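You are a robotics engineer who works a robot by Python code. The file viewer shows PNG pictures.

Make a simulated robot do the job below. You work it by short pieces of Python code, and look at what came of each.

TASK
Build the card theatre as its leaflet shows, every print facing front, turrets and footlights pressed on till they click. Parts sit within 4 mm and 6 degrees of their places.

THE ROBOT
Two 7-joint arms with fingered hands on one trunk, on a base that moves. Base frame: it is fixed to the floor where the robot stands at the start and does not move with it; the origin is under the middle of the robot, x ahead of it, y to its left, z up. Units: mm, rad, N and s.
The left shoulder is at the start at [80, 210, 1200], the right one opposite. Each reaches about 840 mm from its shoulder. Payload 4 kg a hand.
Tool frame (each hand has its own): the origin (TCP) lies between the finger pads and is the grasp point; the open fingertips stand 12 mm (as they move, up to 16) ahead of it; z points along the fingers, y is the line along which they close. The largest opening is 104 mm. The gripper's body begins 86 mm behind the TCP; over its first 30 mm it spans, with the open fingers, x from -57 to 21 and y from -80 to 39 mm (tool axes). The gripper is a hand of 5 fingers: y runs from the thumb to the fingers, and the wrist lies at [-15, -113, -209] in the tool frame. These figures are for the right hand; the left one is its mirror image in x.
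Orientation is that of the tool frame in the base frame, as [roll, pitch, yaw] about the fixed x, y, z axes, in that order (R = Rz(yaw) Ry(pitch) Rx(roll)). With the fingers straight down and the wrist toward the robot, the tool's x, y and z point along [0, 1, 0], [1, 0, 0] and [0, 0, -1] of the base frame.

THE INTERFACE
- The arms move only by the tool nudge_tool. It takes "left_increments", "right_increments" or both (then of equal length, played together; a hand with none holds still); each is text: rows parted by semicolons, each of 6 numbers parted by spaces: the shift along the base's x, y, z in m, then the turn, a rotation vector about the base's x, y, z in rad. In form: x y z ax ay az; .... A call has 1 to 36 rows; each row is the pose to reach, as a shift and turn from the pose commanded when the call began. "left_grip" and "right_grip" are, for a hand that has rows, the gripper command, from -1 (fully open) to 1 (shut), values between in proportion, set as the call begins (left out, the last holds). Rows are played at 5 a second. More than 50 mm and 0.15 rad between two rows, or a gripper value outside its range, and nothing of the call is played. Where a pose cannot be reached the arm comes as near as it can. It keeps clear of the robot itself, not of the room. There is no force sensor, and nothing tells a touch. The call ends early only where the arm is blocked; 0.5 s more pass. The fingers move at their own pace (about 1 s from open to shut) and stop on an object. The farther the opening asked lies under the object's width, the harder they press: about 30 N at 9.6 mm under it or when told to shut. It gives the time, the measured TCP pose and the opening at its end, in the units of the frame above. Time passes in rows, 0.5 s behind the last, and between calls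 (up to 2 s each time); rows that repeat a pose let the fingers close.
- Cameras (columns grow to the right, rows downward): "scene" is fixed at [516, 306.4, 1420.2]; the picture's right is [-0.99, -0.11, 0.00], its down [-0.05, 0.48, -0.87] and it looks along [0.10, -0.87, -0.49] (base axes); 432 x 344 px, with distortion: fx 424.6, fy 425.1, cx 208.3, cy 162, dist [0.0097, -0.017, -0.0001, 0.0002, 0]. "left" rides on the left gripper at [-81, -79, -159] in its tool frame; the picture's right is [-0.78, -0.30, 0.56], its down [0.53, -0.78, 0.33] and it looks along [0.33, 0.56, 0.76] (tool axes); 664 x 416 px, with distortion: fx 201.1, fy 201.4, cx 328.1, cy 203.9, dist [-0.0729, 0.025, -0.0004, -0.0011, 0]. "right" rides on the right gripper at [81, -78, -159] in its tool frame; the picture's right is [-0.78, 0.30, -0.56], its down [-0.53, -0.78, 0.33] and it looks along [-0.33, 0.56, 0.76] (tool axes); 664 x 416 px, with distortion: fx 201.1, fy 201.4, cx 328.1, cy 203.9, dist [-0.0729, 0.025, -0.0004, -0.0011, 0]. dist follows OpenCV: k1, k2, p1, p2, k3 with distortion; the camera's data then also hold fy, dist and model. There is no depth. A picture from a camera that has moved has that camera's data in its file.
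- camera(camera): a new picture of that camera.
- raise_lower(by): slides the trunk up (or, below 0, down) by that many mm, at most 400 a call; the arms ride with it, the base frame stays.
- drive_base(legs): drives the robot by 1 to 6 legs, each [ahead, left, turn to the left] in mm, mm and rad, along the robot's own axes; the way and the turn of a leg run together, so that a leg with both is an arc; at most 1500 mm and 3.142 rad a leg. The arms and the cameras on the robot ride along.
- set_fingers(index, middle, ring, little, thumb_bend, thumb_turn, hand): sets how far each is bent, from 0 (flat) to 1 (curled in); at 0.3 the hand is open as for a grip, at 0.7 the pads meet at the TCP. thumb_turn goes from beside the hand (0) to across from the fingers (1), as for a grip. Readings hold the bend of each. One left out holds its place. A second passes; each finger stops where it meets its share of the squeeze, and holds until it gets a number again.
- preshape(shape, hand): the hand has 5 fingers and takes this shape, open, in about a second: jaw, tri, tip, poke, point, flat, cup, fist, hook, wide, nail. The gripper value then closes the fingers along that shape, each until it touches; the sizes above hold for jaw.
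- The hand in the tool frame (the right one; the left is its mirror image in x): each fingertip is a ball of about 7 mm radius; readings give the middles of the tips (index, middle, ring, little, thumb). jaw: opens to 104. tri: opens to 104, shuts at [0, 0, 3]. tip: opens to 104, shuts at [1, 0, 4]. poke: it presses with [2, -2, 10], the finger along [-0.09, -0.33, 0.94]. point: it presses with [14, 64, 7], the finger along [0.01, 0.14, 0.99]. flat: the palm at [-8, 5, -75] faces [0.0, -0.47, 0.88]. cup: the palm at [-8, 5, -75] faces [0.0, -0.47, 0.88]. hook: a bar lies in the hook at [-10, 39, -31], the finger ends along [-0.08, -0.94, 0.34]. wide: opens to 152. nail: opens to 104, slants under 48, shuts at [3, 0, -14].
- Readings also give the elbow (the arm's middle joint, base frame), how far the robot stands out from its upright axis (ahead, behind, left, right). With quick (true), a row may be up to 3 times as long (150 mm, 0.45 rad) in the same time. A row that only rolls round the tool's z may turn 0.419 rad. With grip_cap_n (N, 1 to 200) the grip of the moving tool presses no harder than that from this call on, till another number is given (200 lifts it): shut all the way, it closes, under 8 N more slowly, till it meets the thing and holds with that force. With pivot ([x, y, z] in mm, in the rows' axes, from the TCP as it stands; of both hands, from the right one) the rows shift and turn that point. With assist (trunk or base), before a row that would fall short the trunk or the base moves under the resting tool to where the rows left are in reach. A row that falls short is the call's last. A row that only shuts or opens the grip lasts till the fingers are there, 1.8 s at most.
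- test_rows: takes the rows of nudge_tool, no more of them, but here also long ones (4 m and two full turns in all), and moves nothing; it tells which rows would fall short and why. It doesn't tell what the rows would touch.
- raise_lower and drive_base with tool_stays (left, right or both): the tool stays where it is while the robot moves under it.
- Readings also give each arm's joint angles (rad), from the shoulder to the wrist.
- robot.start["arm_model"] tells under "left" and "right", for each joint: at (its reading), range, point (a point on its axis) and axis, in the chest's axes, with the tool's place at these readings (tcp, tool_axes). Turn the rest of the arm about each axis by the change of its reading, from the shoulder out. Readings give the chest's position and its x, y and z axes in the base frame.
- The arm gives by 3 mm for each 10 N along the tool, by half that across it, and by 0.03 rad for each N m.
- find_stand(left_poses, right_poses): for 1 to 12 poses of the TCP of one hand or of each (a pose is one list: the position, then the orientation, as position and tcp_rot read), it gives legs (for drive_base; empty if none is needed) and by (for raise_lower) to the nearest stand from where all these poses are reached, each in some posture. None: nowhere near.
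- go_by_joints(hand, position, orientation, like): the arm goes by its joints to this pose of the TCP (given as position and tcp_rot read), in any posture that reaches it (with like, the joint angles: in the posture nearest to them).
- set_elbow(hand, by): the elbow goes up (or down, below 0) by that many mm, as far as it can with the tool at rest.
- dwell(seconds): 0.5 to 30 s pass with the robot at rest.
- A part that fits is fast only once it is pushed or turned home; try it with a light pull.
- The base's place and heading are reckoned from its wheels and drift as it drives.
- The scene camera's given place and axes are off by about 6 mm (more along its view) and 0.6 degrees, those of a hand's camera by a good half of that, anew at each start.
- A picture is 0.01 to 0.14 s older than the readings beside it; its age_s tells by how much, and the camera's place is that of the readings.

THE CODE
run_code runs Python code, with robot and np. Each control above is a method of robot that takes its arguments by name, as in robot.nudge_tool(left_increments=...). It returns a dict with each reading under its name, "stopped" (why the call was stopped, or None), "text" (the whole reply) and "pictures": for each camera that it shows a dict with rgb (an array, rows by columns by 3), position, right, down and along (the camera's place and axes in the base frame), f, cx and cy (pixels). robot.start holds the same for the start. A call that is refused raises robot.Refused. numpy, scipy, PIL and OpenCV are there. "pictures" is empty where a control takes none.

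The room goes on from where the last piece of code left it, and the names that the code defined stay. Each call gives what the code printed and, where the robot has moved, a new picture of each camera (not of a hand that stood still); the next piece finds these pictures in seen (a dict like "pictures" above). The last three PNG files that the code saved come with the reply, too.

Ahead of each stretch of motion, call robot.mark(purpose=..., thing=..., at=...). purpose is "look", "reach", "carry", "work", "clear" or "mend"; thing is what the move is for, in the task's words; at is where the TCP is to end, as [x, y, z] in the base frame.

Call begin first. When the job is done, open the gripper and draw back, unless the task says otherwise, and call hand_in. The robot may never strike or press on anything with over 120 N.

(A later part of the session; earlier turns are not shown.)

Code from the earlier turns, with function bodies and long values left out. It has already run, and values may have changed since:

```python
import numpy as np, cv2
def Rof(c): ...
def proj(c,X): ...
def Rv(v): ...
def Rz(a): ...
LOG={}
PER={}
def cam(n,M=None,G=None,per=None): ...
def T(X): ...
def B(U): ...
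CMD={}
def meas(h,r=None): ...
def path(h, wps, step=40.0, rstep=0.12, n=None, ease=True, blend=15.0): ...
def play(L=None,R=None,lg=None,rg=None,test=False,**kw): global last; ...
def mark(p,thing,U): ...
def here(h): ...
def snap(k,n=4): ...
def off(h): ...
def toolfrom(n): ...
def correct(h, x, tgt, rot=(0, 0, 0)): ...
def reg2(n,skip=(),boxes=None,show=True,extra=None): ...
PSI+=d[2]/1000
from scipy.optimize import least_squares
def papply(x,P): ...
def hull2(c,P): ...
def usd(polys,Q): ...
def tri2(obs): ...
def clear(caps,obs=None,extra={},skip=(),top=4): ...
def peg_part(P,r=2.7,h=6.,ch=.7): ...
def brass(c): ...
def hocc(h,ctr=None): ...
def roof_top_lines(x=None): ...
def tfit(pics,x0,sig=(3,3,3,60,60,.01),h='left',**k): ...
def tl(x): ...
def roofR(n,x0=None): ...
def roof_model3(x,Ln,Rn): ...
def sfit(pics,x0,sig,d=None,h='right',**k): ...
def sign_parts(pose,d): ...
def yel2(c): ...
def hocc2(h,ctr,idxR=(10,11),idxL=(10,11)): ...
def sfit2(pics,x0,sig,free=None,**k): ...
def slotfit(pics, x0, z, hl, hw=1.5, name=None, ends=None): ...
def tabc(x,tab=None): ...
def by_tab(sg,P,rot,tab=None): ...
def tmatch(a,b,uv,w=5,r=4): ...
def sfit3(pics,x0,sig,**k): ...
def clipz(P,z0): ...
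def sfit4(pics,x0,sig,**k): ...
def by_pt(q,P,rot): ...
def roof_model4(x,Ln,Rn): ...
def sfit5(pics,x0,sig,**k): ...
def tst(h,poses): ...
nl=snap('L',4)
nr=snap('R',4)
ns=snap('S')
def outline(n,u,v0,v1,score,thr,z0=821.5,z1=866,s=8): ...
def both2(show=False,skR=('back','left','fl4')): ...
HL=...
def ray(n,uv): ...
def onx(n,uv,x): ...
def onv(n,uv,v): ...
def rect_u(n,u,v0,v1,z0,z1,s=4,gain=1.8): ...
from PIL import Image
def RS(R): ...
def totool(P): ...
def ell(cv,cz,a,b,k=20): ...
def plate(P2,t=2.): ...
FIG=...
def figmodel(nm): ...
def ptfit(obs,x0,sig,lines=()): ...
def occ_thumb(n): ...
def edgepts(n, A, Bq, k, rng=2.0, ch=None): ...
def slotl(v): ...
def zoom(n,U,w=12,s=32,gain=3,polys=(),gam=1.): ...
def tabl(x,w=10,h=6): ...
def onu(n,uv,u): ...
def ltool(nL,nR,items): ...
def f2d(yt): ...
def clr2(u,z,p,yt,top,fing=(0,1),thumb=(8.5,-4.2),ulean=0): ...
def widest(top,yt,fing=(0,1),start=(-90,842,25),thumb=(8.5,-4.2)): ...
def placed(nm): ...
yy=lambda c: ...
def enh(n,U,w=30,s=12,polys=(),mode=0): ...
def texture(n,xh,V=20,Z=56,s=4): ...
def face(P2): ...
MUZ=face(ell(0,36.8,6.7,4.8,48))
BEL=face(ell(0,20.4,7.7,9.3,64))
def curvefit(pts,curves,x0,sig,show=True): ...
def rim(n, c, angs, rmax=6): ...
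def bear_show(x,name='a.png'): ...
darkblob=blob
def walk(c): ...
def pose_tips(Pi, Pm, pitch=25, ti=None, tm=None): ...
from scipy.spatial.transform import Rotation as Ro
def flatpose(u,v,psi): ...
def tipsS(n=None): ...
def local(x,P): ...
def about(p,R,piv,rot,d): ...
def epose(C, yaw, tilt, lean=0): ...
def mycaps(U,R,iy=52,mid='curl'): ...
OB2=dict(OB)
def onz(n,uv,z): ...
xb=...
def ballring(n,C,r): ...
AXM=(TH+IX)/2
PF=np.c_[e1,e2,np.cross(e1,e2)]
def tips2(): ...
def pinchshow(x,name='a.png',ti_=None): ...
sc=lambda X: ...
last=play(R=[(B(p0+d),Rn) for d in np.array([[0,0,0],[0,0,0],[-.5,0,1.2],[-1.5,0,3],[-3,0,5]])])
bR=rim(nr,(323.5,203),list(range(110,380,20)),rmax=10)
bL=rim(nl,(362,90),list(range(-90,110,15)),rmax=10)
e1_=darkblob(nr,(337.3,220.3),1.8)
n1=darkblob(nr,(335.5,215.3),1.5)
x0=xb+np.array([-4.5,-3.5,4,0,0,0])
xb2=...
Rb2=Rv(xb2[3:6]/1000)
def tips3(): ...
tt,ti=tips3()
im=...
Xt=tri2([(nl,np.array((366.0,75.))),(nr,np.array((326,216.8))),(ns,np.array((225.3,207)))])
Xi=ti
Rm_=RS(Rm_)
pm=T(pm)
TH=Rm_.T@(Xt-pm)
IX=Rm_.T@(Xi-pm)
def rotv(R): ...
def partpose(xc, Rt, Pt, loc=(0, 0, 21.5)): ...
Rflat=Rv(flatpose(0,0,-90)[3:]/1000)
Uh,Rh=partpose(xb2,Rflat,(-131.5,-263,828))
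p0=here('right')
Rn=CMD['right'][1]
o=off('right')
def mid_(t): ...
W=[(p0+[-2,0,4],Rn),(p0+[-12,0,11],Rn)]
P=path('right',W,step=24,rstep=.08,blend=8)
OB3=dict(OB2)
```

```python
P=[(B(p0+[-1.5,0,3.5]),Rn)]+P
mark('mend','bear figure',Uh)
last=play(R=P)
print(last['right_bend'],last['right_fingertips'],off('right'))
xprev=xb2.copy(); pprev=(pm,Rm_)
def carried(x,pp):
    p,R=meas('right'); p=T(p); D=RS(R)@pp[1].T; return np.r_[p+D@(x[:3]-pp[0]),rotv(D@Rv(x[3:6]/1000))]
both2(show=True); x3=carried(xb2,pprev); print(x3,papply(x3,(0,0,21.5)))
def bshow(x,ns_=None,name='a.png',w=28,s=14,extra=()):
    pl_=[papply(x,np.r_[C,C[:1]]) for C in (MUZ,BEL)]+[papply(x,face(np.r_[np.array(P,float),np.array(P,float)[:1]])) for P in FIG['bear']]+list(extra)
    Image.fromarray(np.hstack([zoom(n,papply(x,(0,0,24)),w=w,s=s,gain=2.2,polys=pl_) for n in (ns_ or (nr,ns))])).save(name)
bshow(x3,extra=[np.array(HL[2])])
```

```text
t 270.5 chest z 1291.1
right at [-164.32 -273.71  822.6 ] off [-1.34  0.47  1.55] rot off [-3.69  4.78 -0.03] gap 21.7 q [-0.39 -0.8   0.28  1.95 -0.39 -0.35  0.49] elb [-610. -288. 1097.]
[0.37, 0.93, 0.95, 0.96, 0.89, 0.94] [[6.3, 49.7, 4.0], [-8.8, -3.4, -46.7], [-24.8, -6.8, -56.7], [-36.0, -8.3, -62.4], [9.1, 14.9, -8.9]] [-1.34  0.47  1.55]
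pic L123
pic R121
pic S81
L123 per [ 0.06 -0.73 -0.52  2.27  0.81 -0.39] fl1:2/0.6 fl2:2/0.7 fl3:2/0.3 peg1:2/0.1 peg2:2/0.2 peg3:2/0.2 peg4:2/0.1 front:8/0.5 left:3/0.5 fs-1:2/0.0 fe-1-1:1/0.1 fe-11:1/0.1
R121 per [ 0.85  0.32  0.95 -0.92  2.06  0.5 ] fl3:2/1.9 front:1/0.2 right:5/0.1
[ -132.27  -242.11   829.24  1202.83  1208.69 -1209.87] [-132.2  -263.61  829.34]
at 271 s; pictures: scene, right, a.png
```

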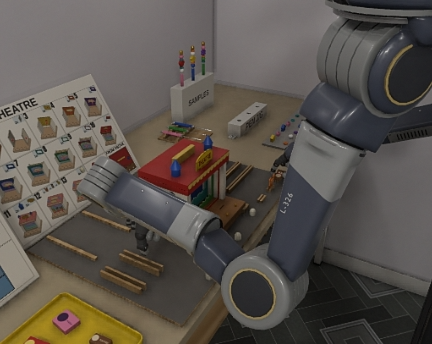

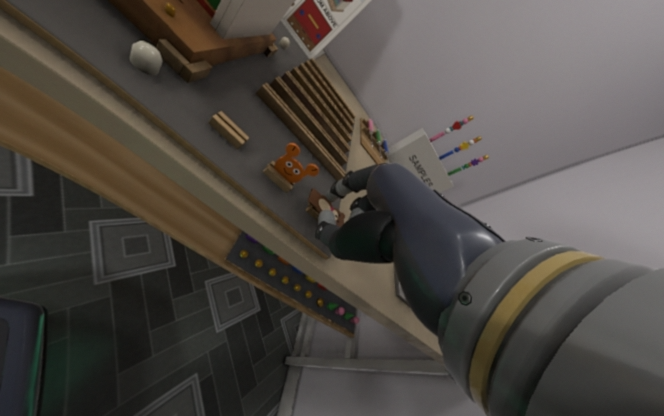

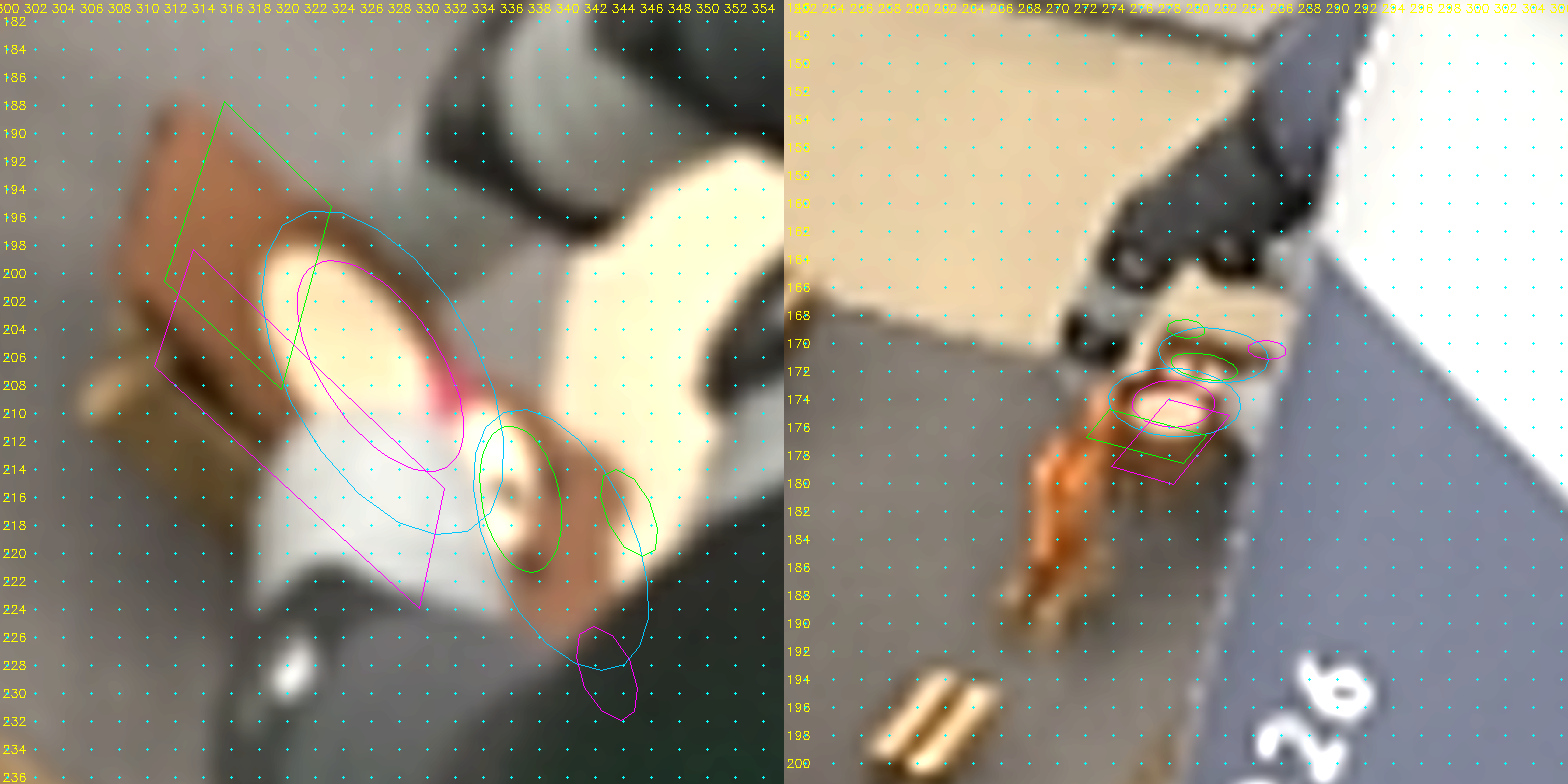

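```python
p0=here('right'); Rn=CMD['right'][1]
mark('mend','bear figure',p0+[.7,0,-8.6])
last=play(R=[(B(p0+d),Rn) for d in np.array([[.5,0,-4],[.7,0,-7],[.7,0,-8.6]])])
x3=carried(xb2,pprev); print(papply(x3,(0,0,21.5)),last['right_fingertips'],off('right'))
# landmarks near the holders for the right camera
xcr=np.array([-131.1,-207.8,811.4,0,-90,0.])
def darkpt(n,P,r=1.8): return darkblob(n,proj(cam(n),B(P)),r)
E1=tri2([(n,darkpt(n,(-134.5,-203.3,837))) for n in ('R92','R97','R104')]); E2=tri2([(n,darkpt(n,(-134.5,-212.4,837))) for n in ('R92','R97','R104')])
def regR(n,show=True):
    ex=[(E,darkblob(n,darkpt(n,E,3),1.8),.2) for E in (E1,E2)]
    reg2(n,skip=('back','left','fl4'),extra=ex,show=show)
both2(); regR(nr)
bshow(x3,extra=[np.array(HL[2]),np.array(HL[0]),np.array([E1,E2])],w=40,s=10)
```

```text
t 271.4 chest z 1291.1
right at [-163.34 -273.71  814.3 ] off [-1.05  0.47  1.85] rot off [-3.68  3.79  0.15] gap 21.7 q [-0.38 -0.78  0.27  1.92 -0.4  -0.33  0.49] elb [-607. -288. 1090.]
[-131.22 -263.6   821.07] [[6.3, 49.7, 4.0], [-8.8, -3.4, -46.7], [-24.8, -6.8, -56.7], [-36.0, -8.3, -62.4], [9.1, 14.9, -8.9]] [-1.05  0.47  1.85]
[-134.4 -203.1  837. ] [-0.3 -0.2  0.2  0.2 -0.  -0. ]
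[-141.  -210.8  841.2] [-0.9  0.1 -0.   0.7  1.2 -1. ]
pic L124
pic R122
pic S82
R122 per [ 1.07 -0.06  0.33  0.55  1.91  0.4 ] fl3:2/1.5 right:4/0.0 x:4/0.3
at 271 s; pictures: scene, right, a.png
```

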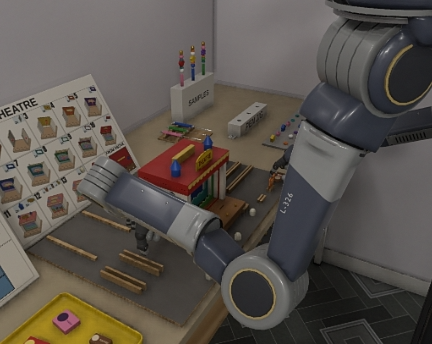

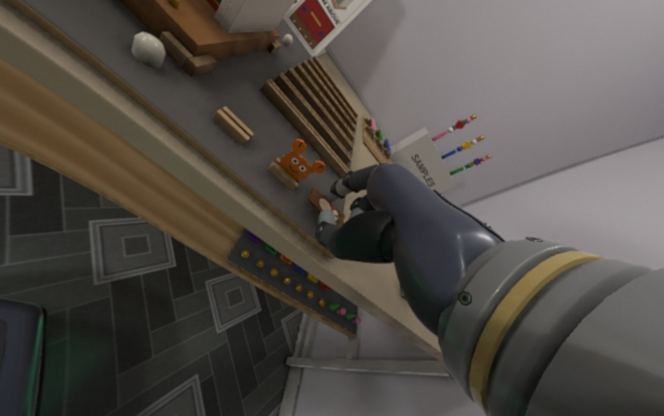

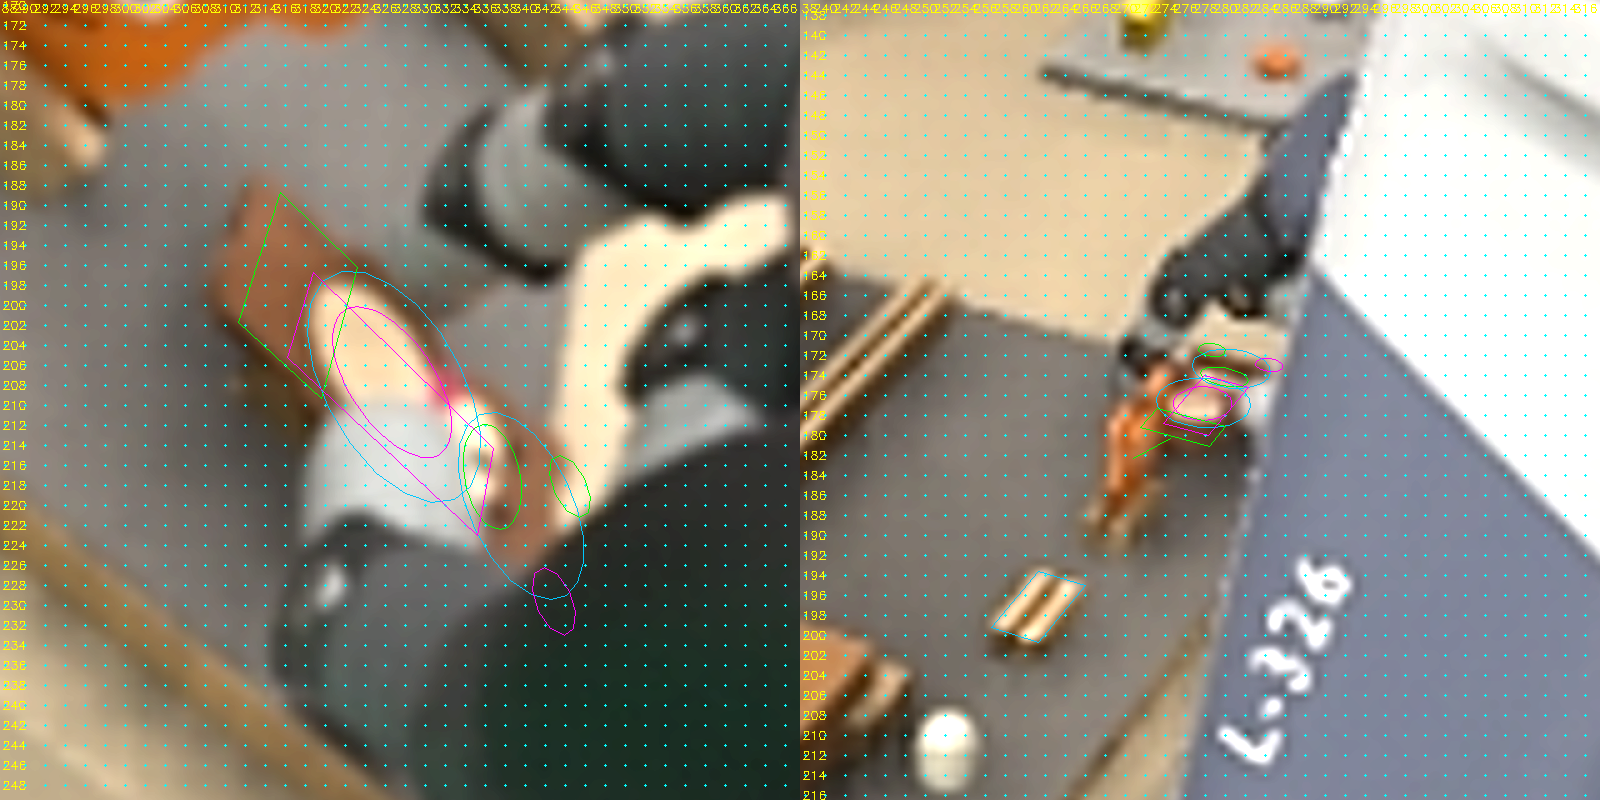

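```python
E2=E1+[0,-9.1,0]; E2=tri2([(n,darkblob(n,proj(cam(n),B(E2)),1.3)) for n in ('R92','R97')]+[]); 
E1b=tri2([(n,darkblob(n,proj(cam(n),B(E1)),1.3)) for n in ('R92','R97')]); E2=E1+[0,-9.1,0]
def regR(n,show=True):
    for r in (2.0,1.4):
        ex=[(E,darkblob(n,proj(cam(n),B(E)),r),.15) for E in (E1,E2)]
        reg2(n,skip=('back','left','fl4'),extra=ex,show=show)
PER[nr]=PER['R97'].copy(); regR(nr)
def camcarry(x,n0,n1):
    c0,c1=cam(n0),cam(n1); D=Rz(PSI).T@Rof(c1).T@Rof(c0)@Rz(PSI)
    return np.r_[T(c1['position'])+D@(x[:3]-T(c0['position'])),rotv(D@Rv(x[3:6]/1000))]
x3=camcarry(xb2,'R120',nr); print(papply(x3,(0,0,21.5)),Rv(x3[3:]/1000).round(2))
bshow(x3,extra=[np.array(HL[2]),np.array(HL[0]),np.array(HL[1]),np.array([E1,E2])],w=70,s=6)
```

```text
[-125.8 -213.7  831.1] [-0.  -0.3 -0.   0.3]
[-124.4 -204.4  830. ] [-0.1 -0.3  0.   0.3]
R122 per [ 1.   -0.22  0.42  0.46  2.02  0.29] fl3:2/1.5 right:4/0.1 x:4/0.1
R122 per [ 0.98 -0.23  0.43  0.43  2.    0.29] fl3:2/1.5 right:4/0.1 x:4/0.1
[-129.58 -260.66  820.42] [[ 0.    1.    0.01]
 [-0.01  0.01 -1.  ]
 [-1.    0.    0.01]]
at 271 s; pictures: a.png
```

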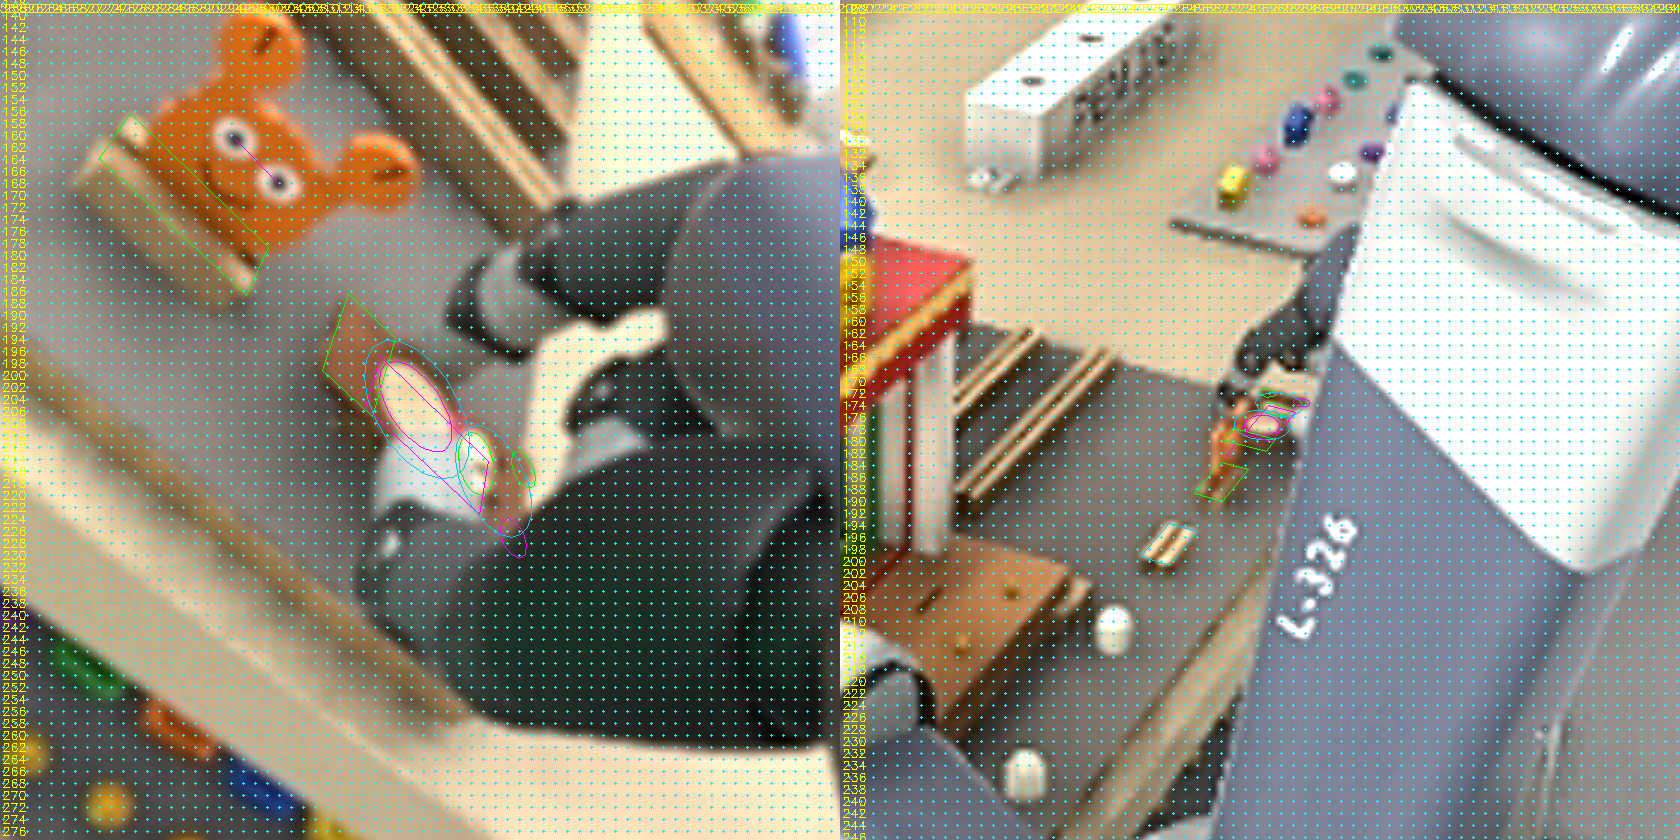

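```python
last=robot.set_fingers(index=0.29,hand='right'); print(last['right_bend'],last['right_fingertips'],off('right'))
pr_=PER[nr].copy(); nr=snap('R'); ns=snap('S'); PER[nr]=pr_; regR(nr)
bshow(x3,w=34,s=12)
```

```text
[0.37, 0.93, 0.95, 0.96, 0.88, 0.91] [[6.3, 49.7, 4.0], [-8.8, -3.4, -46.7], [-24.8, -6.8, -56.7], [-36.0, -8.3, -62.4], [13.4, 15.0, -9.6]] [-1.28  0.48  1.35]
pic R123
pic S83
R123 per [ 1.02 -0.23  0.45  0.84  2.02  0.32] fl3:2/1.9 right:5/0.1 x:4/0.0
R123 per [ 1.03 -0.22  0.45  0.86  2.03  0.31] fl3:2/1.9 right:5/0.1 x:4/0.0
at 273 s; pictures: scene, a.png
```

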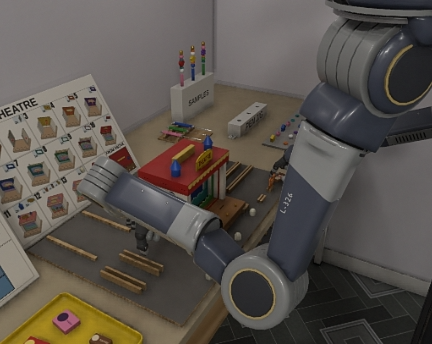

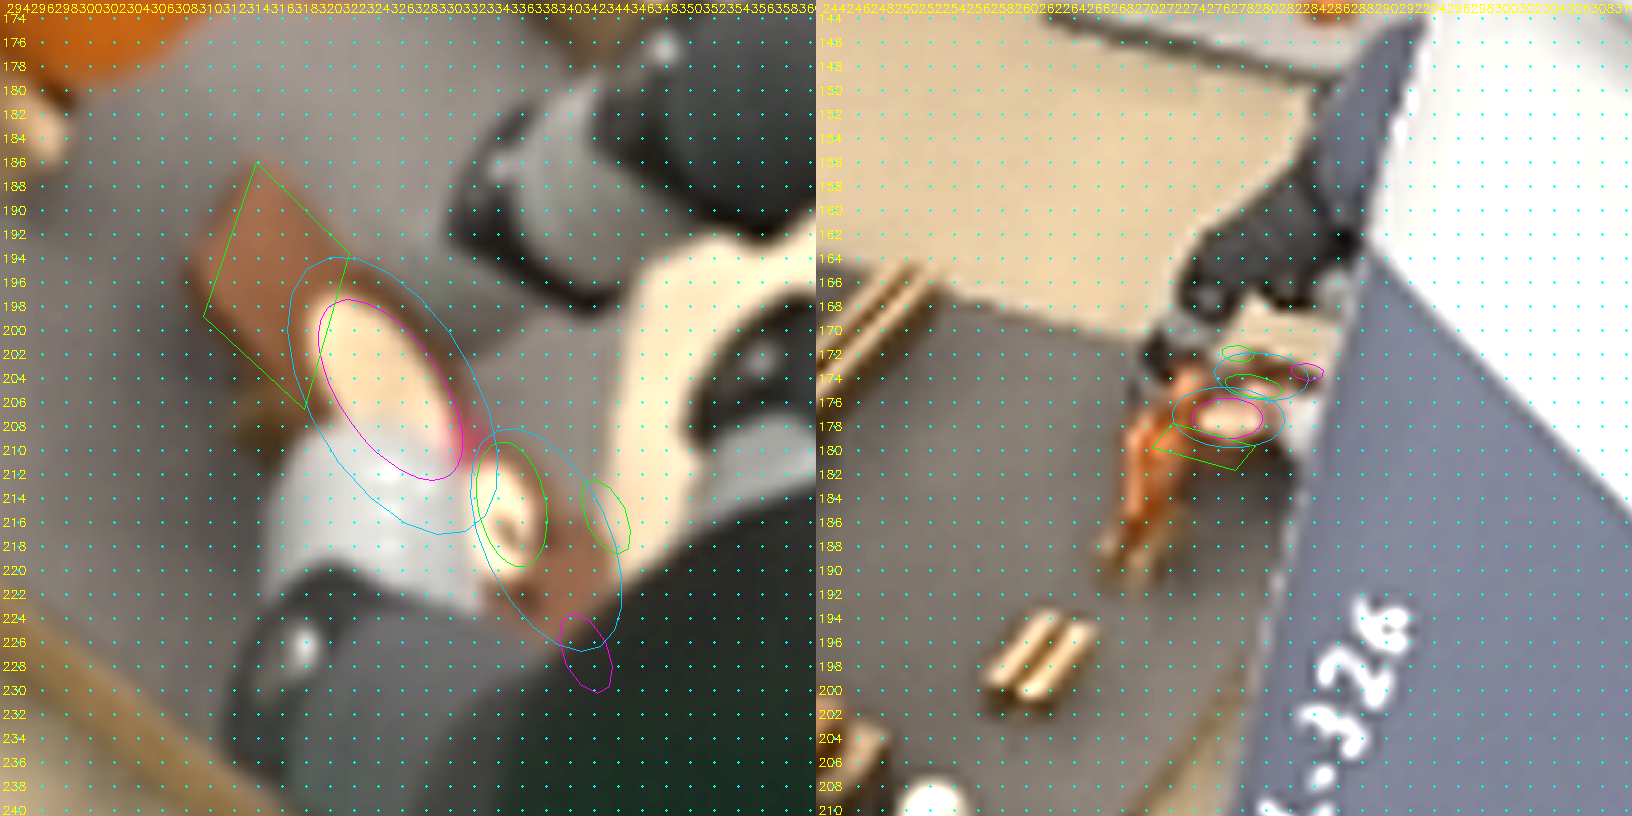

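```python
last=robot.dwell(seconds=1.0); print(last['text'][:900])
pr_=PER[nr].copy(); nr=snap('R'); ns=snap('S'); PER[nr]=pr_; regR(nr)
bshow(x3,w=34,s=12)
```

```text
clock: 273.6
left_position: [702.4, -373.3, 850.9]
left_tcp_rot: [-3.14, 0.003, -0.159]
left_finger_gap: 31.7
left_shape: tri
left_bend: [0.59, 0.59, 0.95, 0.96, 0.57, 1.0]
left_fingertips: [[-8.2, 22.3, 4.4], [7.6, 22.6, 4.3], [24.7, -7.1, -55.3], [35.9, -8.3, -62.3], [-0.7, -23.0, 3.2]]
left_joint angles: [0.873, 0.471, -0.986, 1.388, 0.997, -1.429, -1.232]
left_elbow: [481.6, -109.6, 1016.8]
right_position: [386.9, -715.9, 813.8]
right_tcp_rot: [2.904, 0.189, 1.161]
right_finger_gap: 27.6
right_shape: fingers
right_bend: [0.33, 0.93, 0.95, 0.96, 0.88, 0.9]
right_fingertips: [[5.0, 56.0, 3.7], [-8.8, -3.4, -46.7], [-24.8, -6.8, -56.7], [-36.0, -8.3, -62.4], [14.8, 15.7, -11.2]]
right_joint angles: [-0.38, -0.784, 0.274, 1.918, -0.4, -0.333, 0.49]
right_elbow: [-23.2, -549.1, 1091.2]
trunk travel left (down, up): [-665.0, 175.0]
robot x, y, heading: [213.4, -337.9, -0.421]
stands out: [
pic R124
pic S84
R124 per [ 0.96 -0.19  0.41  0.88  1.92  0.25] fl3:2/1.8 right:5/0.2 x:4/0.0
R124 per [ 0.97 -0.18  0.41  0.88  1.93  0.24] fl3:2/1.8 right:5/0.2 x:4/0.0
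at 274 s; pictures: scene, right, a.png
```

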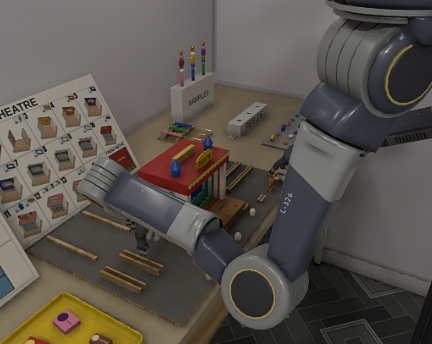

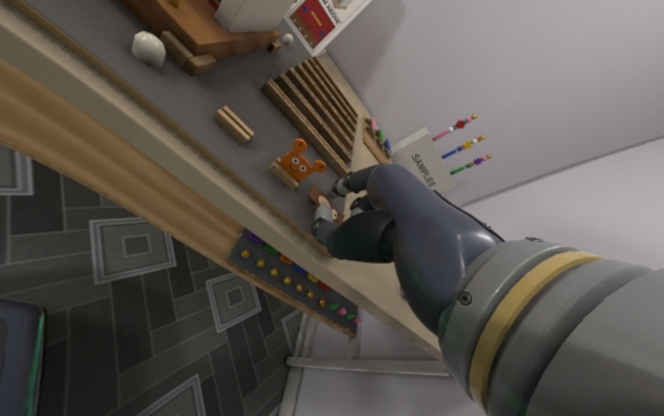

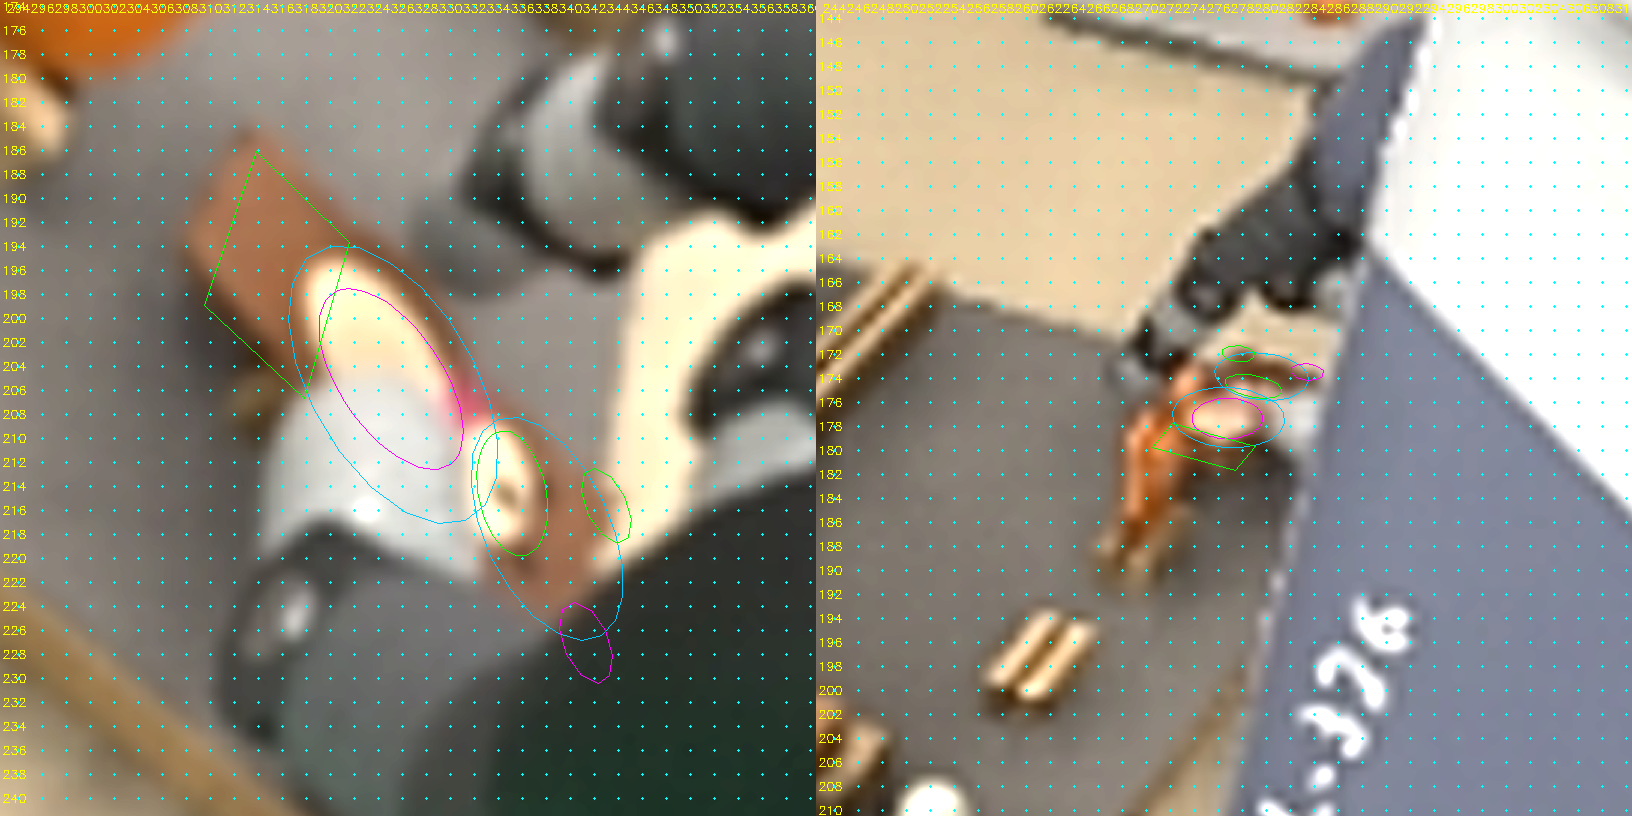

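```python
print(np.round(HL[2],1))
def flatfit(n,x0,c,angs,pts=(),show=True):
    bR=rim(n,c,angs,rmax=11)
    def f(y):
        x=flatpose(y[0],y[1],y[2]); x[2]=y[3]
        return np.r_[usd([hull2(cam(n),papply(x,BEL))],bR)/.3,np.concatenate([(proj(cam(n),B(papply(x,P)))-uv)/s for P,uv,s in pts]) if pts else [],(y[3]-821.4)/.3]
    s=least_squares(f,x0,loss='soft_l1'); x=flatpose(*s.x[:3]); x[2]=s.x[3]
    if show: print(s.x.round(1),s.fun.round(1),'COM',papply(x,(0,0,26.3)).round(1))
    return x
x4=flatfit(nr,[-128,-239,-90,821.4],(322.5,200.5),list(range(160,400,20)),[(face((0,38.7))[0],np.array((334.5,214.7)),.4),(face((-4.5,42.8))[0],np.array((336.3,220.3)),.7),(face((-10,0))[0],np.array((308,194.5)),1),(face((10,0))[0],np.array((313,184)),1.2)])
pT,RT=toolfrom(nr); f=np.array(last['right_fingertips'])
print('thumb',T(pT+RT@(f[4]+[1.5,3.2,-1])),'index',T(pT+RT@(f[0]+[1.2,1.6,-.5])))
bshow(x4,w=34,s=12,extra=[np.array(HL[2]),ballring(nr,T(pT+RT@(f[4]+[1.5,3.2,-1])),7.7),ballring(nr,T(pT+RT@(f[0]+[1.2,1.6,-.5])),6.8)])
```

```text
[[-138.  -250.   820.3]
 [-138.  -280.   820.3]
 [-125.  -280.   820.3]
 [-125.  -250.   820.3]
 [-138.  -250.   820.3]]
[-128.2 -236.4  -94.7  821.4] [ 0.5 -0.1 -0.8 -0.3 -0.4  0.  -0.   0.   0.2  0.2 -0.  -0.2  1.3  0.5  0.4 -0.   0.1  0.4  0.6 -0.4 -0.2] COM [-130.3 -262.7  821.4]
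thumb [-147.37 -255.17  827.67] index [-105.98 -265.66  823.9 ]
at 274 s; pictures: a.png
```

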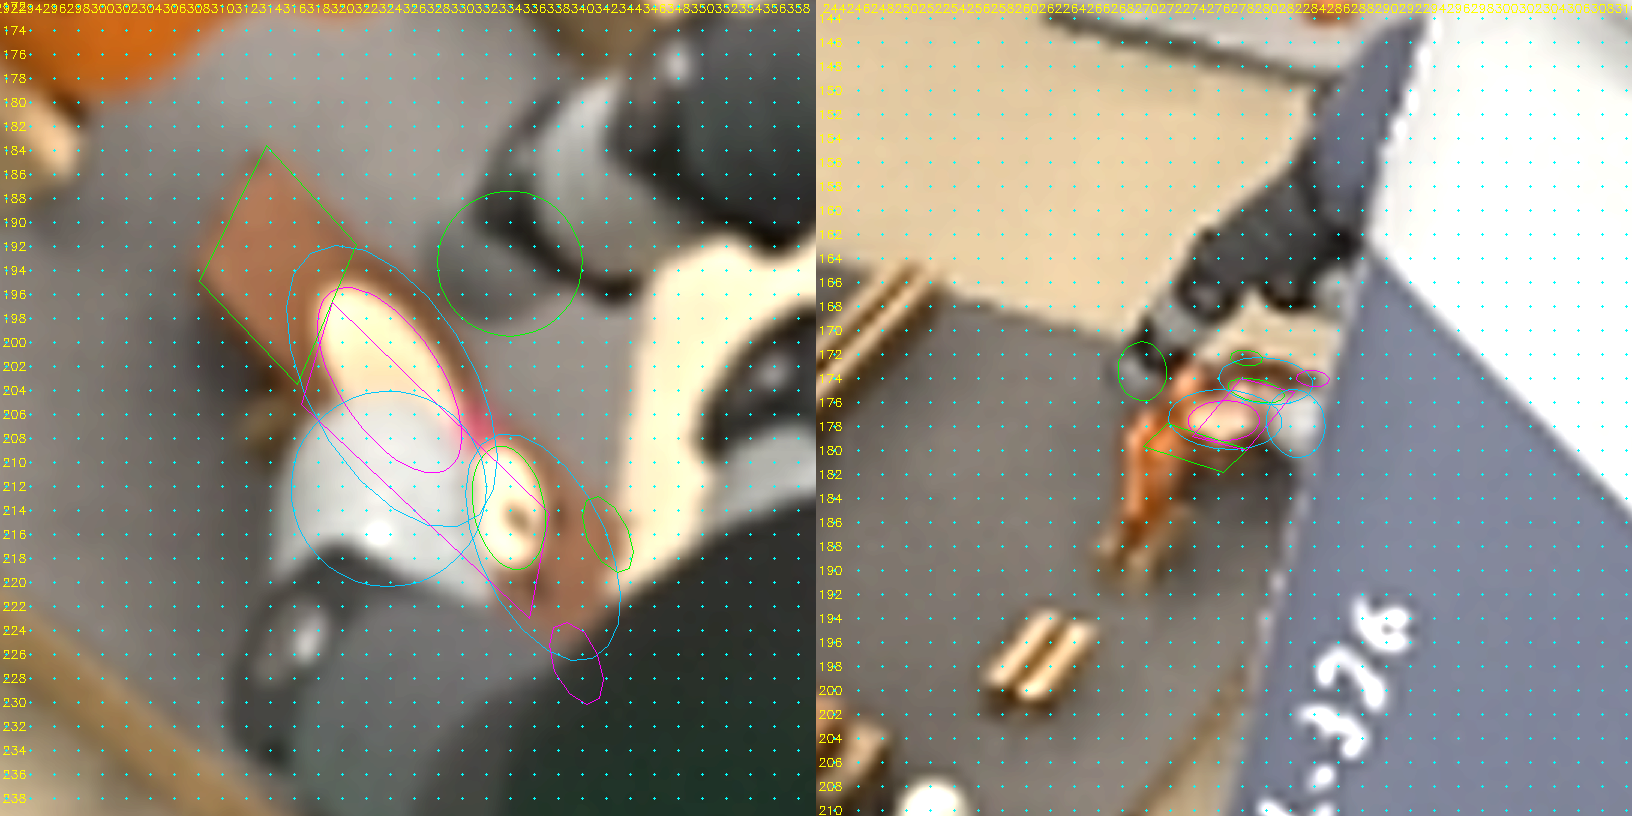

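```python
TH=np.array([4.3,10.8,-6.0]); IX=np.array([6.8,41,3.8])
def setpinch():
    global AXM,PF
    AXM=(TH+IX)/2; e2=(IX-TH)/np.linalg.norm(IX-TH); e1=np.array([1.,0,0]); e1-=e2*(e1@e2); e1/=np.linalg.norm(e1); PF=np.c_[e1,e2,np.cross(e1,e2)]
setpinch(); Cn=papply(x4,(0,-.5,33.3)); print(Cn)
Un,Rn_=epose(Cn,-4.7,-28); print(Un,RS(Rn_).round(2))
OB3['mat']=([-164.5,-300,790],[240,600,811.4])
print(clear(mycaps(Un,Rn_,50),OB3,top=5))
for g in (55,62,70):
    U_,R_=epose((-71.8,0,857.3),90,g); print(g,U_.round(1),clear(mycaps(U_,R_,41),OB3,top=5))
pT,RT=toolfrom(nr); o=T(pT)-here('right'); print(o)
p0=here('right'); Rn=CMD['right'][1]
P=[(B(p0+[-2,0,5]),Rn)]; c_=CMD['right']; CMD['right']=P[0]; P+=path('right',[(Un-o+[-5,0,9],Rn_)],rstep=.13); CMD['right']=c_
fT=np.array(last['right_fingertips'])
for p,R in P: print(T(p).round(0),local(x4,[T(p)+o+RS(R)@(fT[4]+[1.5,3.2,-1]),T(p)+o+RS(R)@(fT[0]+[1,1.6,-.5])]).round(1).tolist())
print(tst('right',[(Un,Rn_),epose((-110,-100,890),45,20),epose((-100,0,875),90,62),epose((-71.8,0,857.3),90,62)])[:100])
```

```text
[-131.37 -269.59  821.35]
[-155.86 -266.53  811.67] [[ 0.15  0.93  0.34]
 [ 0.87 -0.29  0.4 ]
 [ 0.47  0.24 -0.85]]
[(2.5, 'mat', 't1'), (10.9, 'table', 't1'), (30.2, 'rack', 'i1'), (36.3, 'crab', 't1'), (169.8, 'fl3', 't1')]
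55 [-62.3 -24.7 855.1] [(3.8, 'duck', 'i1'), (16.9, 'roof', 'l2'), (17.0, 'stage', 't1'), (18.7, 'peg3', 't1'), (21.1, 'body', 't1')]
62 [-62.1 -24.7 856.3] [(3.8, 'duck', 'i1'), (16.9, 'peg3', 't1'), (17.0, 'stage', 't1'), (20.2, 'peg2', 'i1'), (20.4, 'peg4', 't2')]
70 [-62.1 -24.7 857.6] [(3.9, 'duck', 'i1'), (14.8, 'peg3', 't1'), (16.1, 'peg4', 't2'), (17.0, 'stage', 't1'), (17.9, 'peg2', 'i2')]
[-0.31 -0.27  2.25]
[-164. -274.  817.] [[-11.4, -19.6, 20.4], [-7.8, 22.5, 27.7]]
[-164. -273.  818.] [[-12.8, -19.1, 20.8], [-8.8, 22.9, 28.5]]
[-163. -272.  818.] [[-15.2, -18.0, 21.6], [-10.5, 23.8, 30.2]]
[-163. -271.  818.] [[-17.4, -17.0, 22.8], [-11.7, 24.5, 32.0]]
[-162. -269.  818.] [[-19.2, -16.2, 24.1], [-12.6, 25.1, 34.0]]
[-161. -268.  818.] [[-20.7, -15.4, 25.7], [-13.1, 25.5, 36.1]]
[-161. -267.  818.] [[-21.5, -14.9, 26.9], [-13.1, 25.8, 37.5]]
[-161. -266.  818.] [[-21.8, -14.7, 27.5], [-13.1, 25.9, 38.2]]
every row is in reach
right fingertips at the last pose, as now bent (base frame): [[592.0, -474.0,
at 274 s; pictures: scene
```

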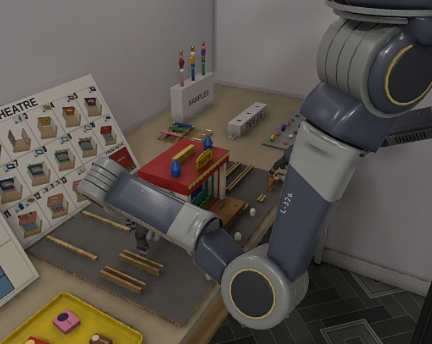

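```python
mark('mend','bear figure',Un)
last=play(R=P)
last=robot.set_fingers(thumb_turn=1.0,thumb_bend=0.785,index=0.36,hand='right'); print(last['right_bend'],last['right_fingertips'],off('right'))
def snapRS(show=False):
    global nr,ns
    pr_=PER[nr].copy(); nr=snap('R'); ns=snap('S'); PER[nr]=pr_; regR(nr,show)
snapRS(True)
def tips4():
    pT,RT=toolfrom(nr); f=np.array(LOG[nr]['state']['right_fingertips']); return T(pT+RT@(f[4]+[.8,1.8,-2])),T(pT+RT@(f[0]+[.5,1.5,-.5]))
tt,ti=tips4(); print(tt,ti,local(x4,[tt,ti]).round(1))
bshow(x4,w=34,s=12,extra=[np.array(HL[2]),ballring(nr,tt,7.7),ballring(nr,ti,6.8)])
```

```text
t 275.8 chest z 1291.1
right at [-162.95 -266.29  819.8 ] off [-2.39 -0.03  1.38] rot off [ 0.17  1.29 -1.35] gap 25.2 q [-0.74 -0.95  0.47  1.76  0.19  0.08  0.87] elb [-588. -376. 1131.]
[0.36, 0.93, 0.95, 0.96, 0.8, 0.92] [[5.9, 50.6, 4.0], [-8.8, -3.4, -46.7], [-24.8, -6.8, -56.7], [-36.0, -8.3, -62.4], [12.2, 12.8, -10.3]] [-1.5   1.14  2.38]
pic R125
pic S85
R125 per [ 0.02 -0.07  0.16  1.11  0.02  1.35] fl3:2/1.0 peg3:2/0.3 peg4:2/0.1 front:6/0.3 right:6/0.3 fs-1:2/0.1 fe-1-1:1/0.4 fe-11:1/0.8 x:4/2.9
R125 per [-1.03 -0.83  0.88  0.81  0.79 -0.79] fl3:2/1.3 peg3:2/0.2 peg4:2/0.1 front:5/0.1 right:6/0.2 fs-1:2/0.1 fe-1-1:1/0.3 fe-11:1/0.8 x:4/0.1
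[-149.38 -262.08  840.75] [-110.18 -272.3   833.1 ] [[-19.4 -19.1  27.3]
 [-11.8  20.8  34.3]]
at 277 s; pictures: scene, right, a.png
```

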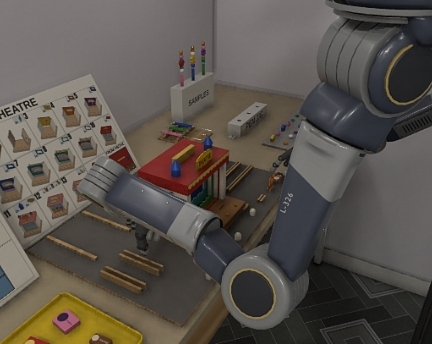

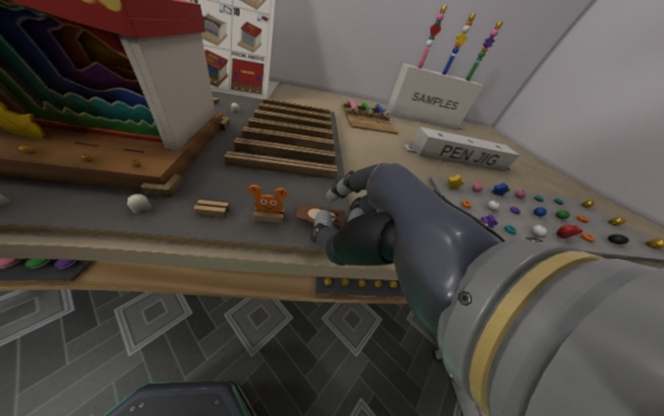

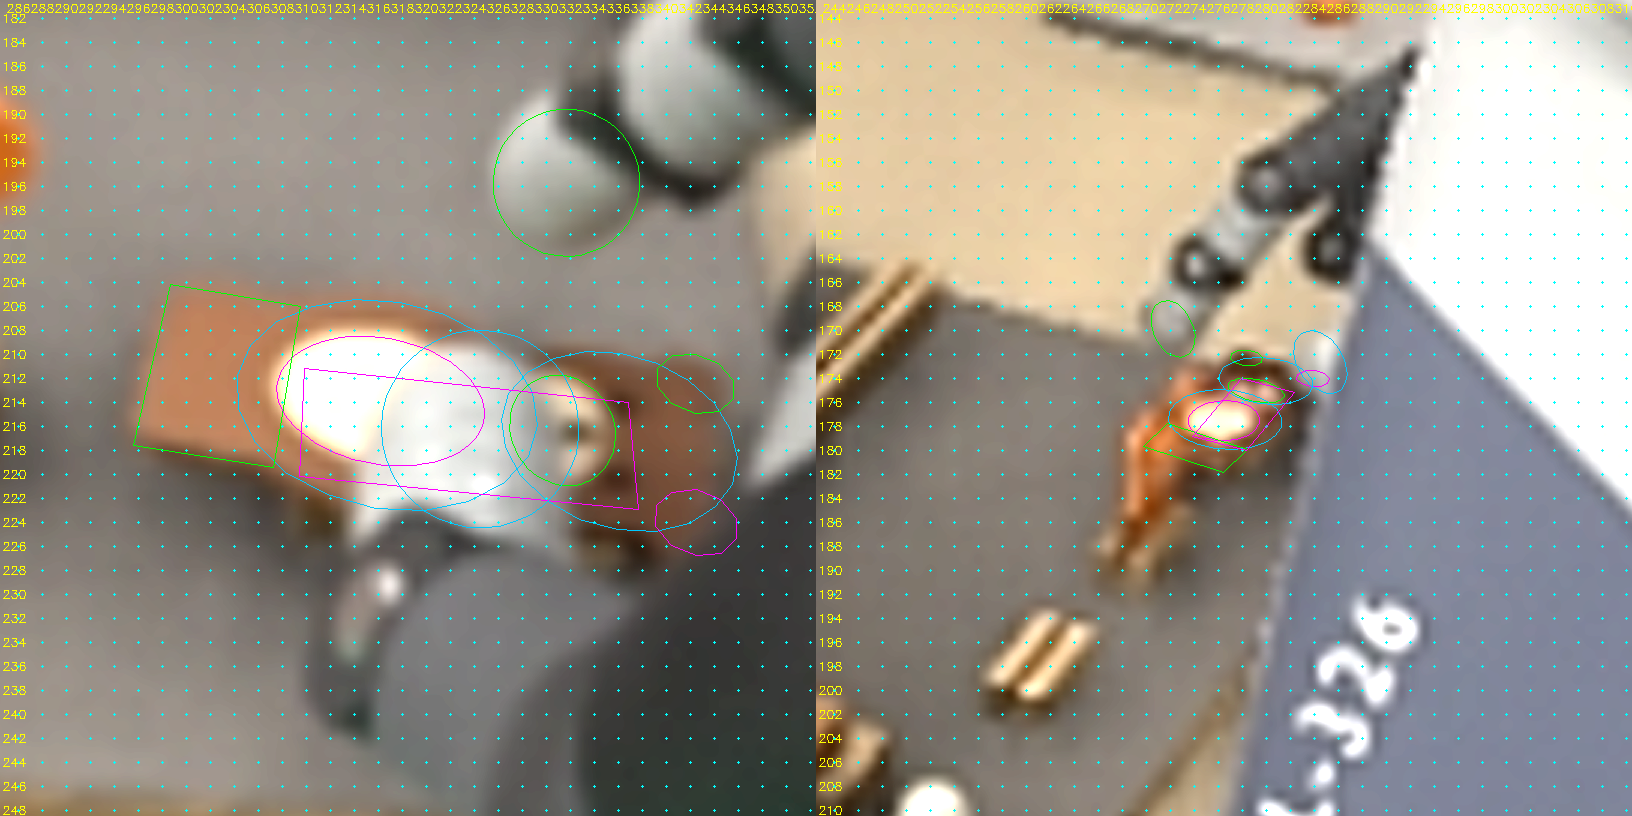

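```python
last=robot.dwell(seconds=2.5); print(last['right_bend'],last['right_fingertips'],off('right'))
snapRS(True)
tt,ti=tips4(); print(tt,ti,local(x4,[tt,ti]).round(1))
bshow(x4,w=34,s=12,extra=[np.array(HL[2]),ballring(nr,tt,7.7),ballring(nr,ti,6.8)])
```

```text
[0.36, 0.93, 0.95, 0.96, 0.8, 0.92] [[5.9, 50.6, 4.0], [-8.8, -3.4, -46.7], [-24.8, -6.8, -56.7], [-36.0, -8.3, -62.4], [12.2, 12.8, -10.3]] [-1.55  1.01  2.28]
pic R126
pic S86
R126 per [-1.09 -0.73  0.96  1.03  0.75 -0.61] fl3:2/1.2 peg3:2/0.3 peg4:2/0.2 front:5/0.1 right:6/0.1 fs-1:2/0.1 fe-1-1:1/0.6 fe-11:1/0.6 x:4/0.1
R126 per [-1.08 -0.71  0.95  1.01  0.73 -0.54] fl3:2/1.2 peg3:2/0.3 peg4:2/0.2 front:5/0.1 right:6/0.1 fs-1:2/0.1 fe-1-1:1/0.6 fe-11:1/0.6 x:4/0.1
[-149.43 -262.17  840.53] [-110.23 -272.39  832.89] [[-19.2 -19.1  27.4]
 [-11.5  20.8  34.4]]
at 279 s; pictures: scene, a.png
```

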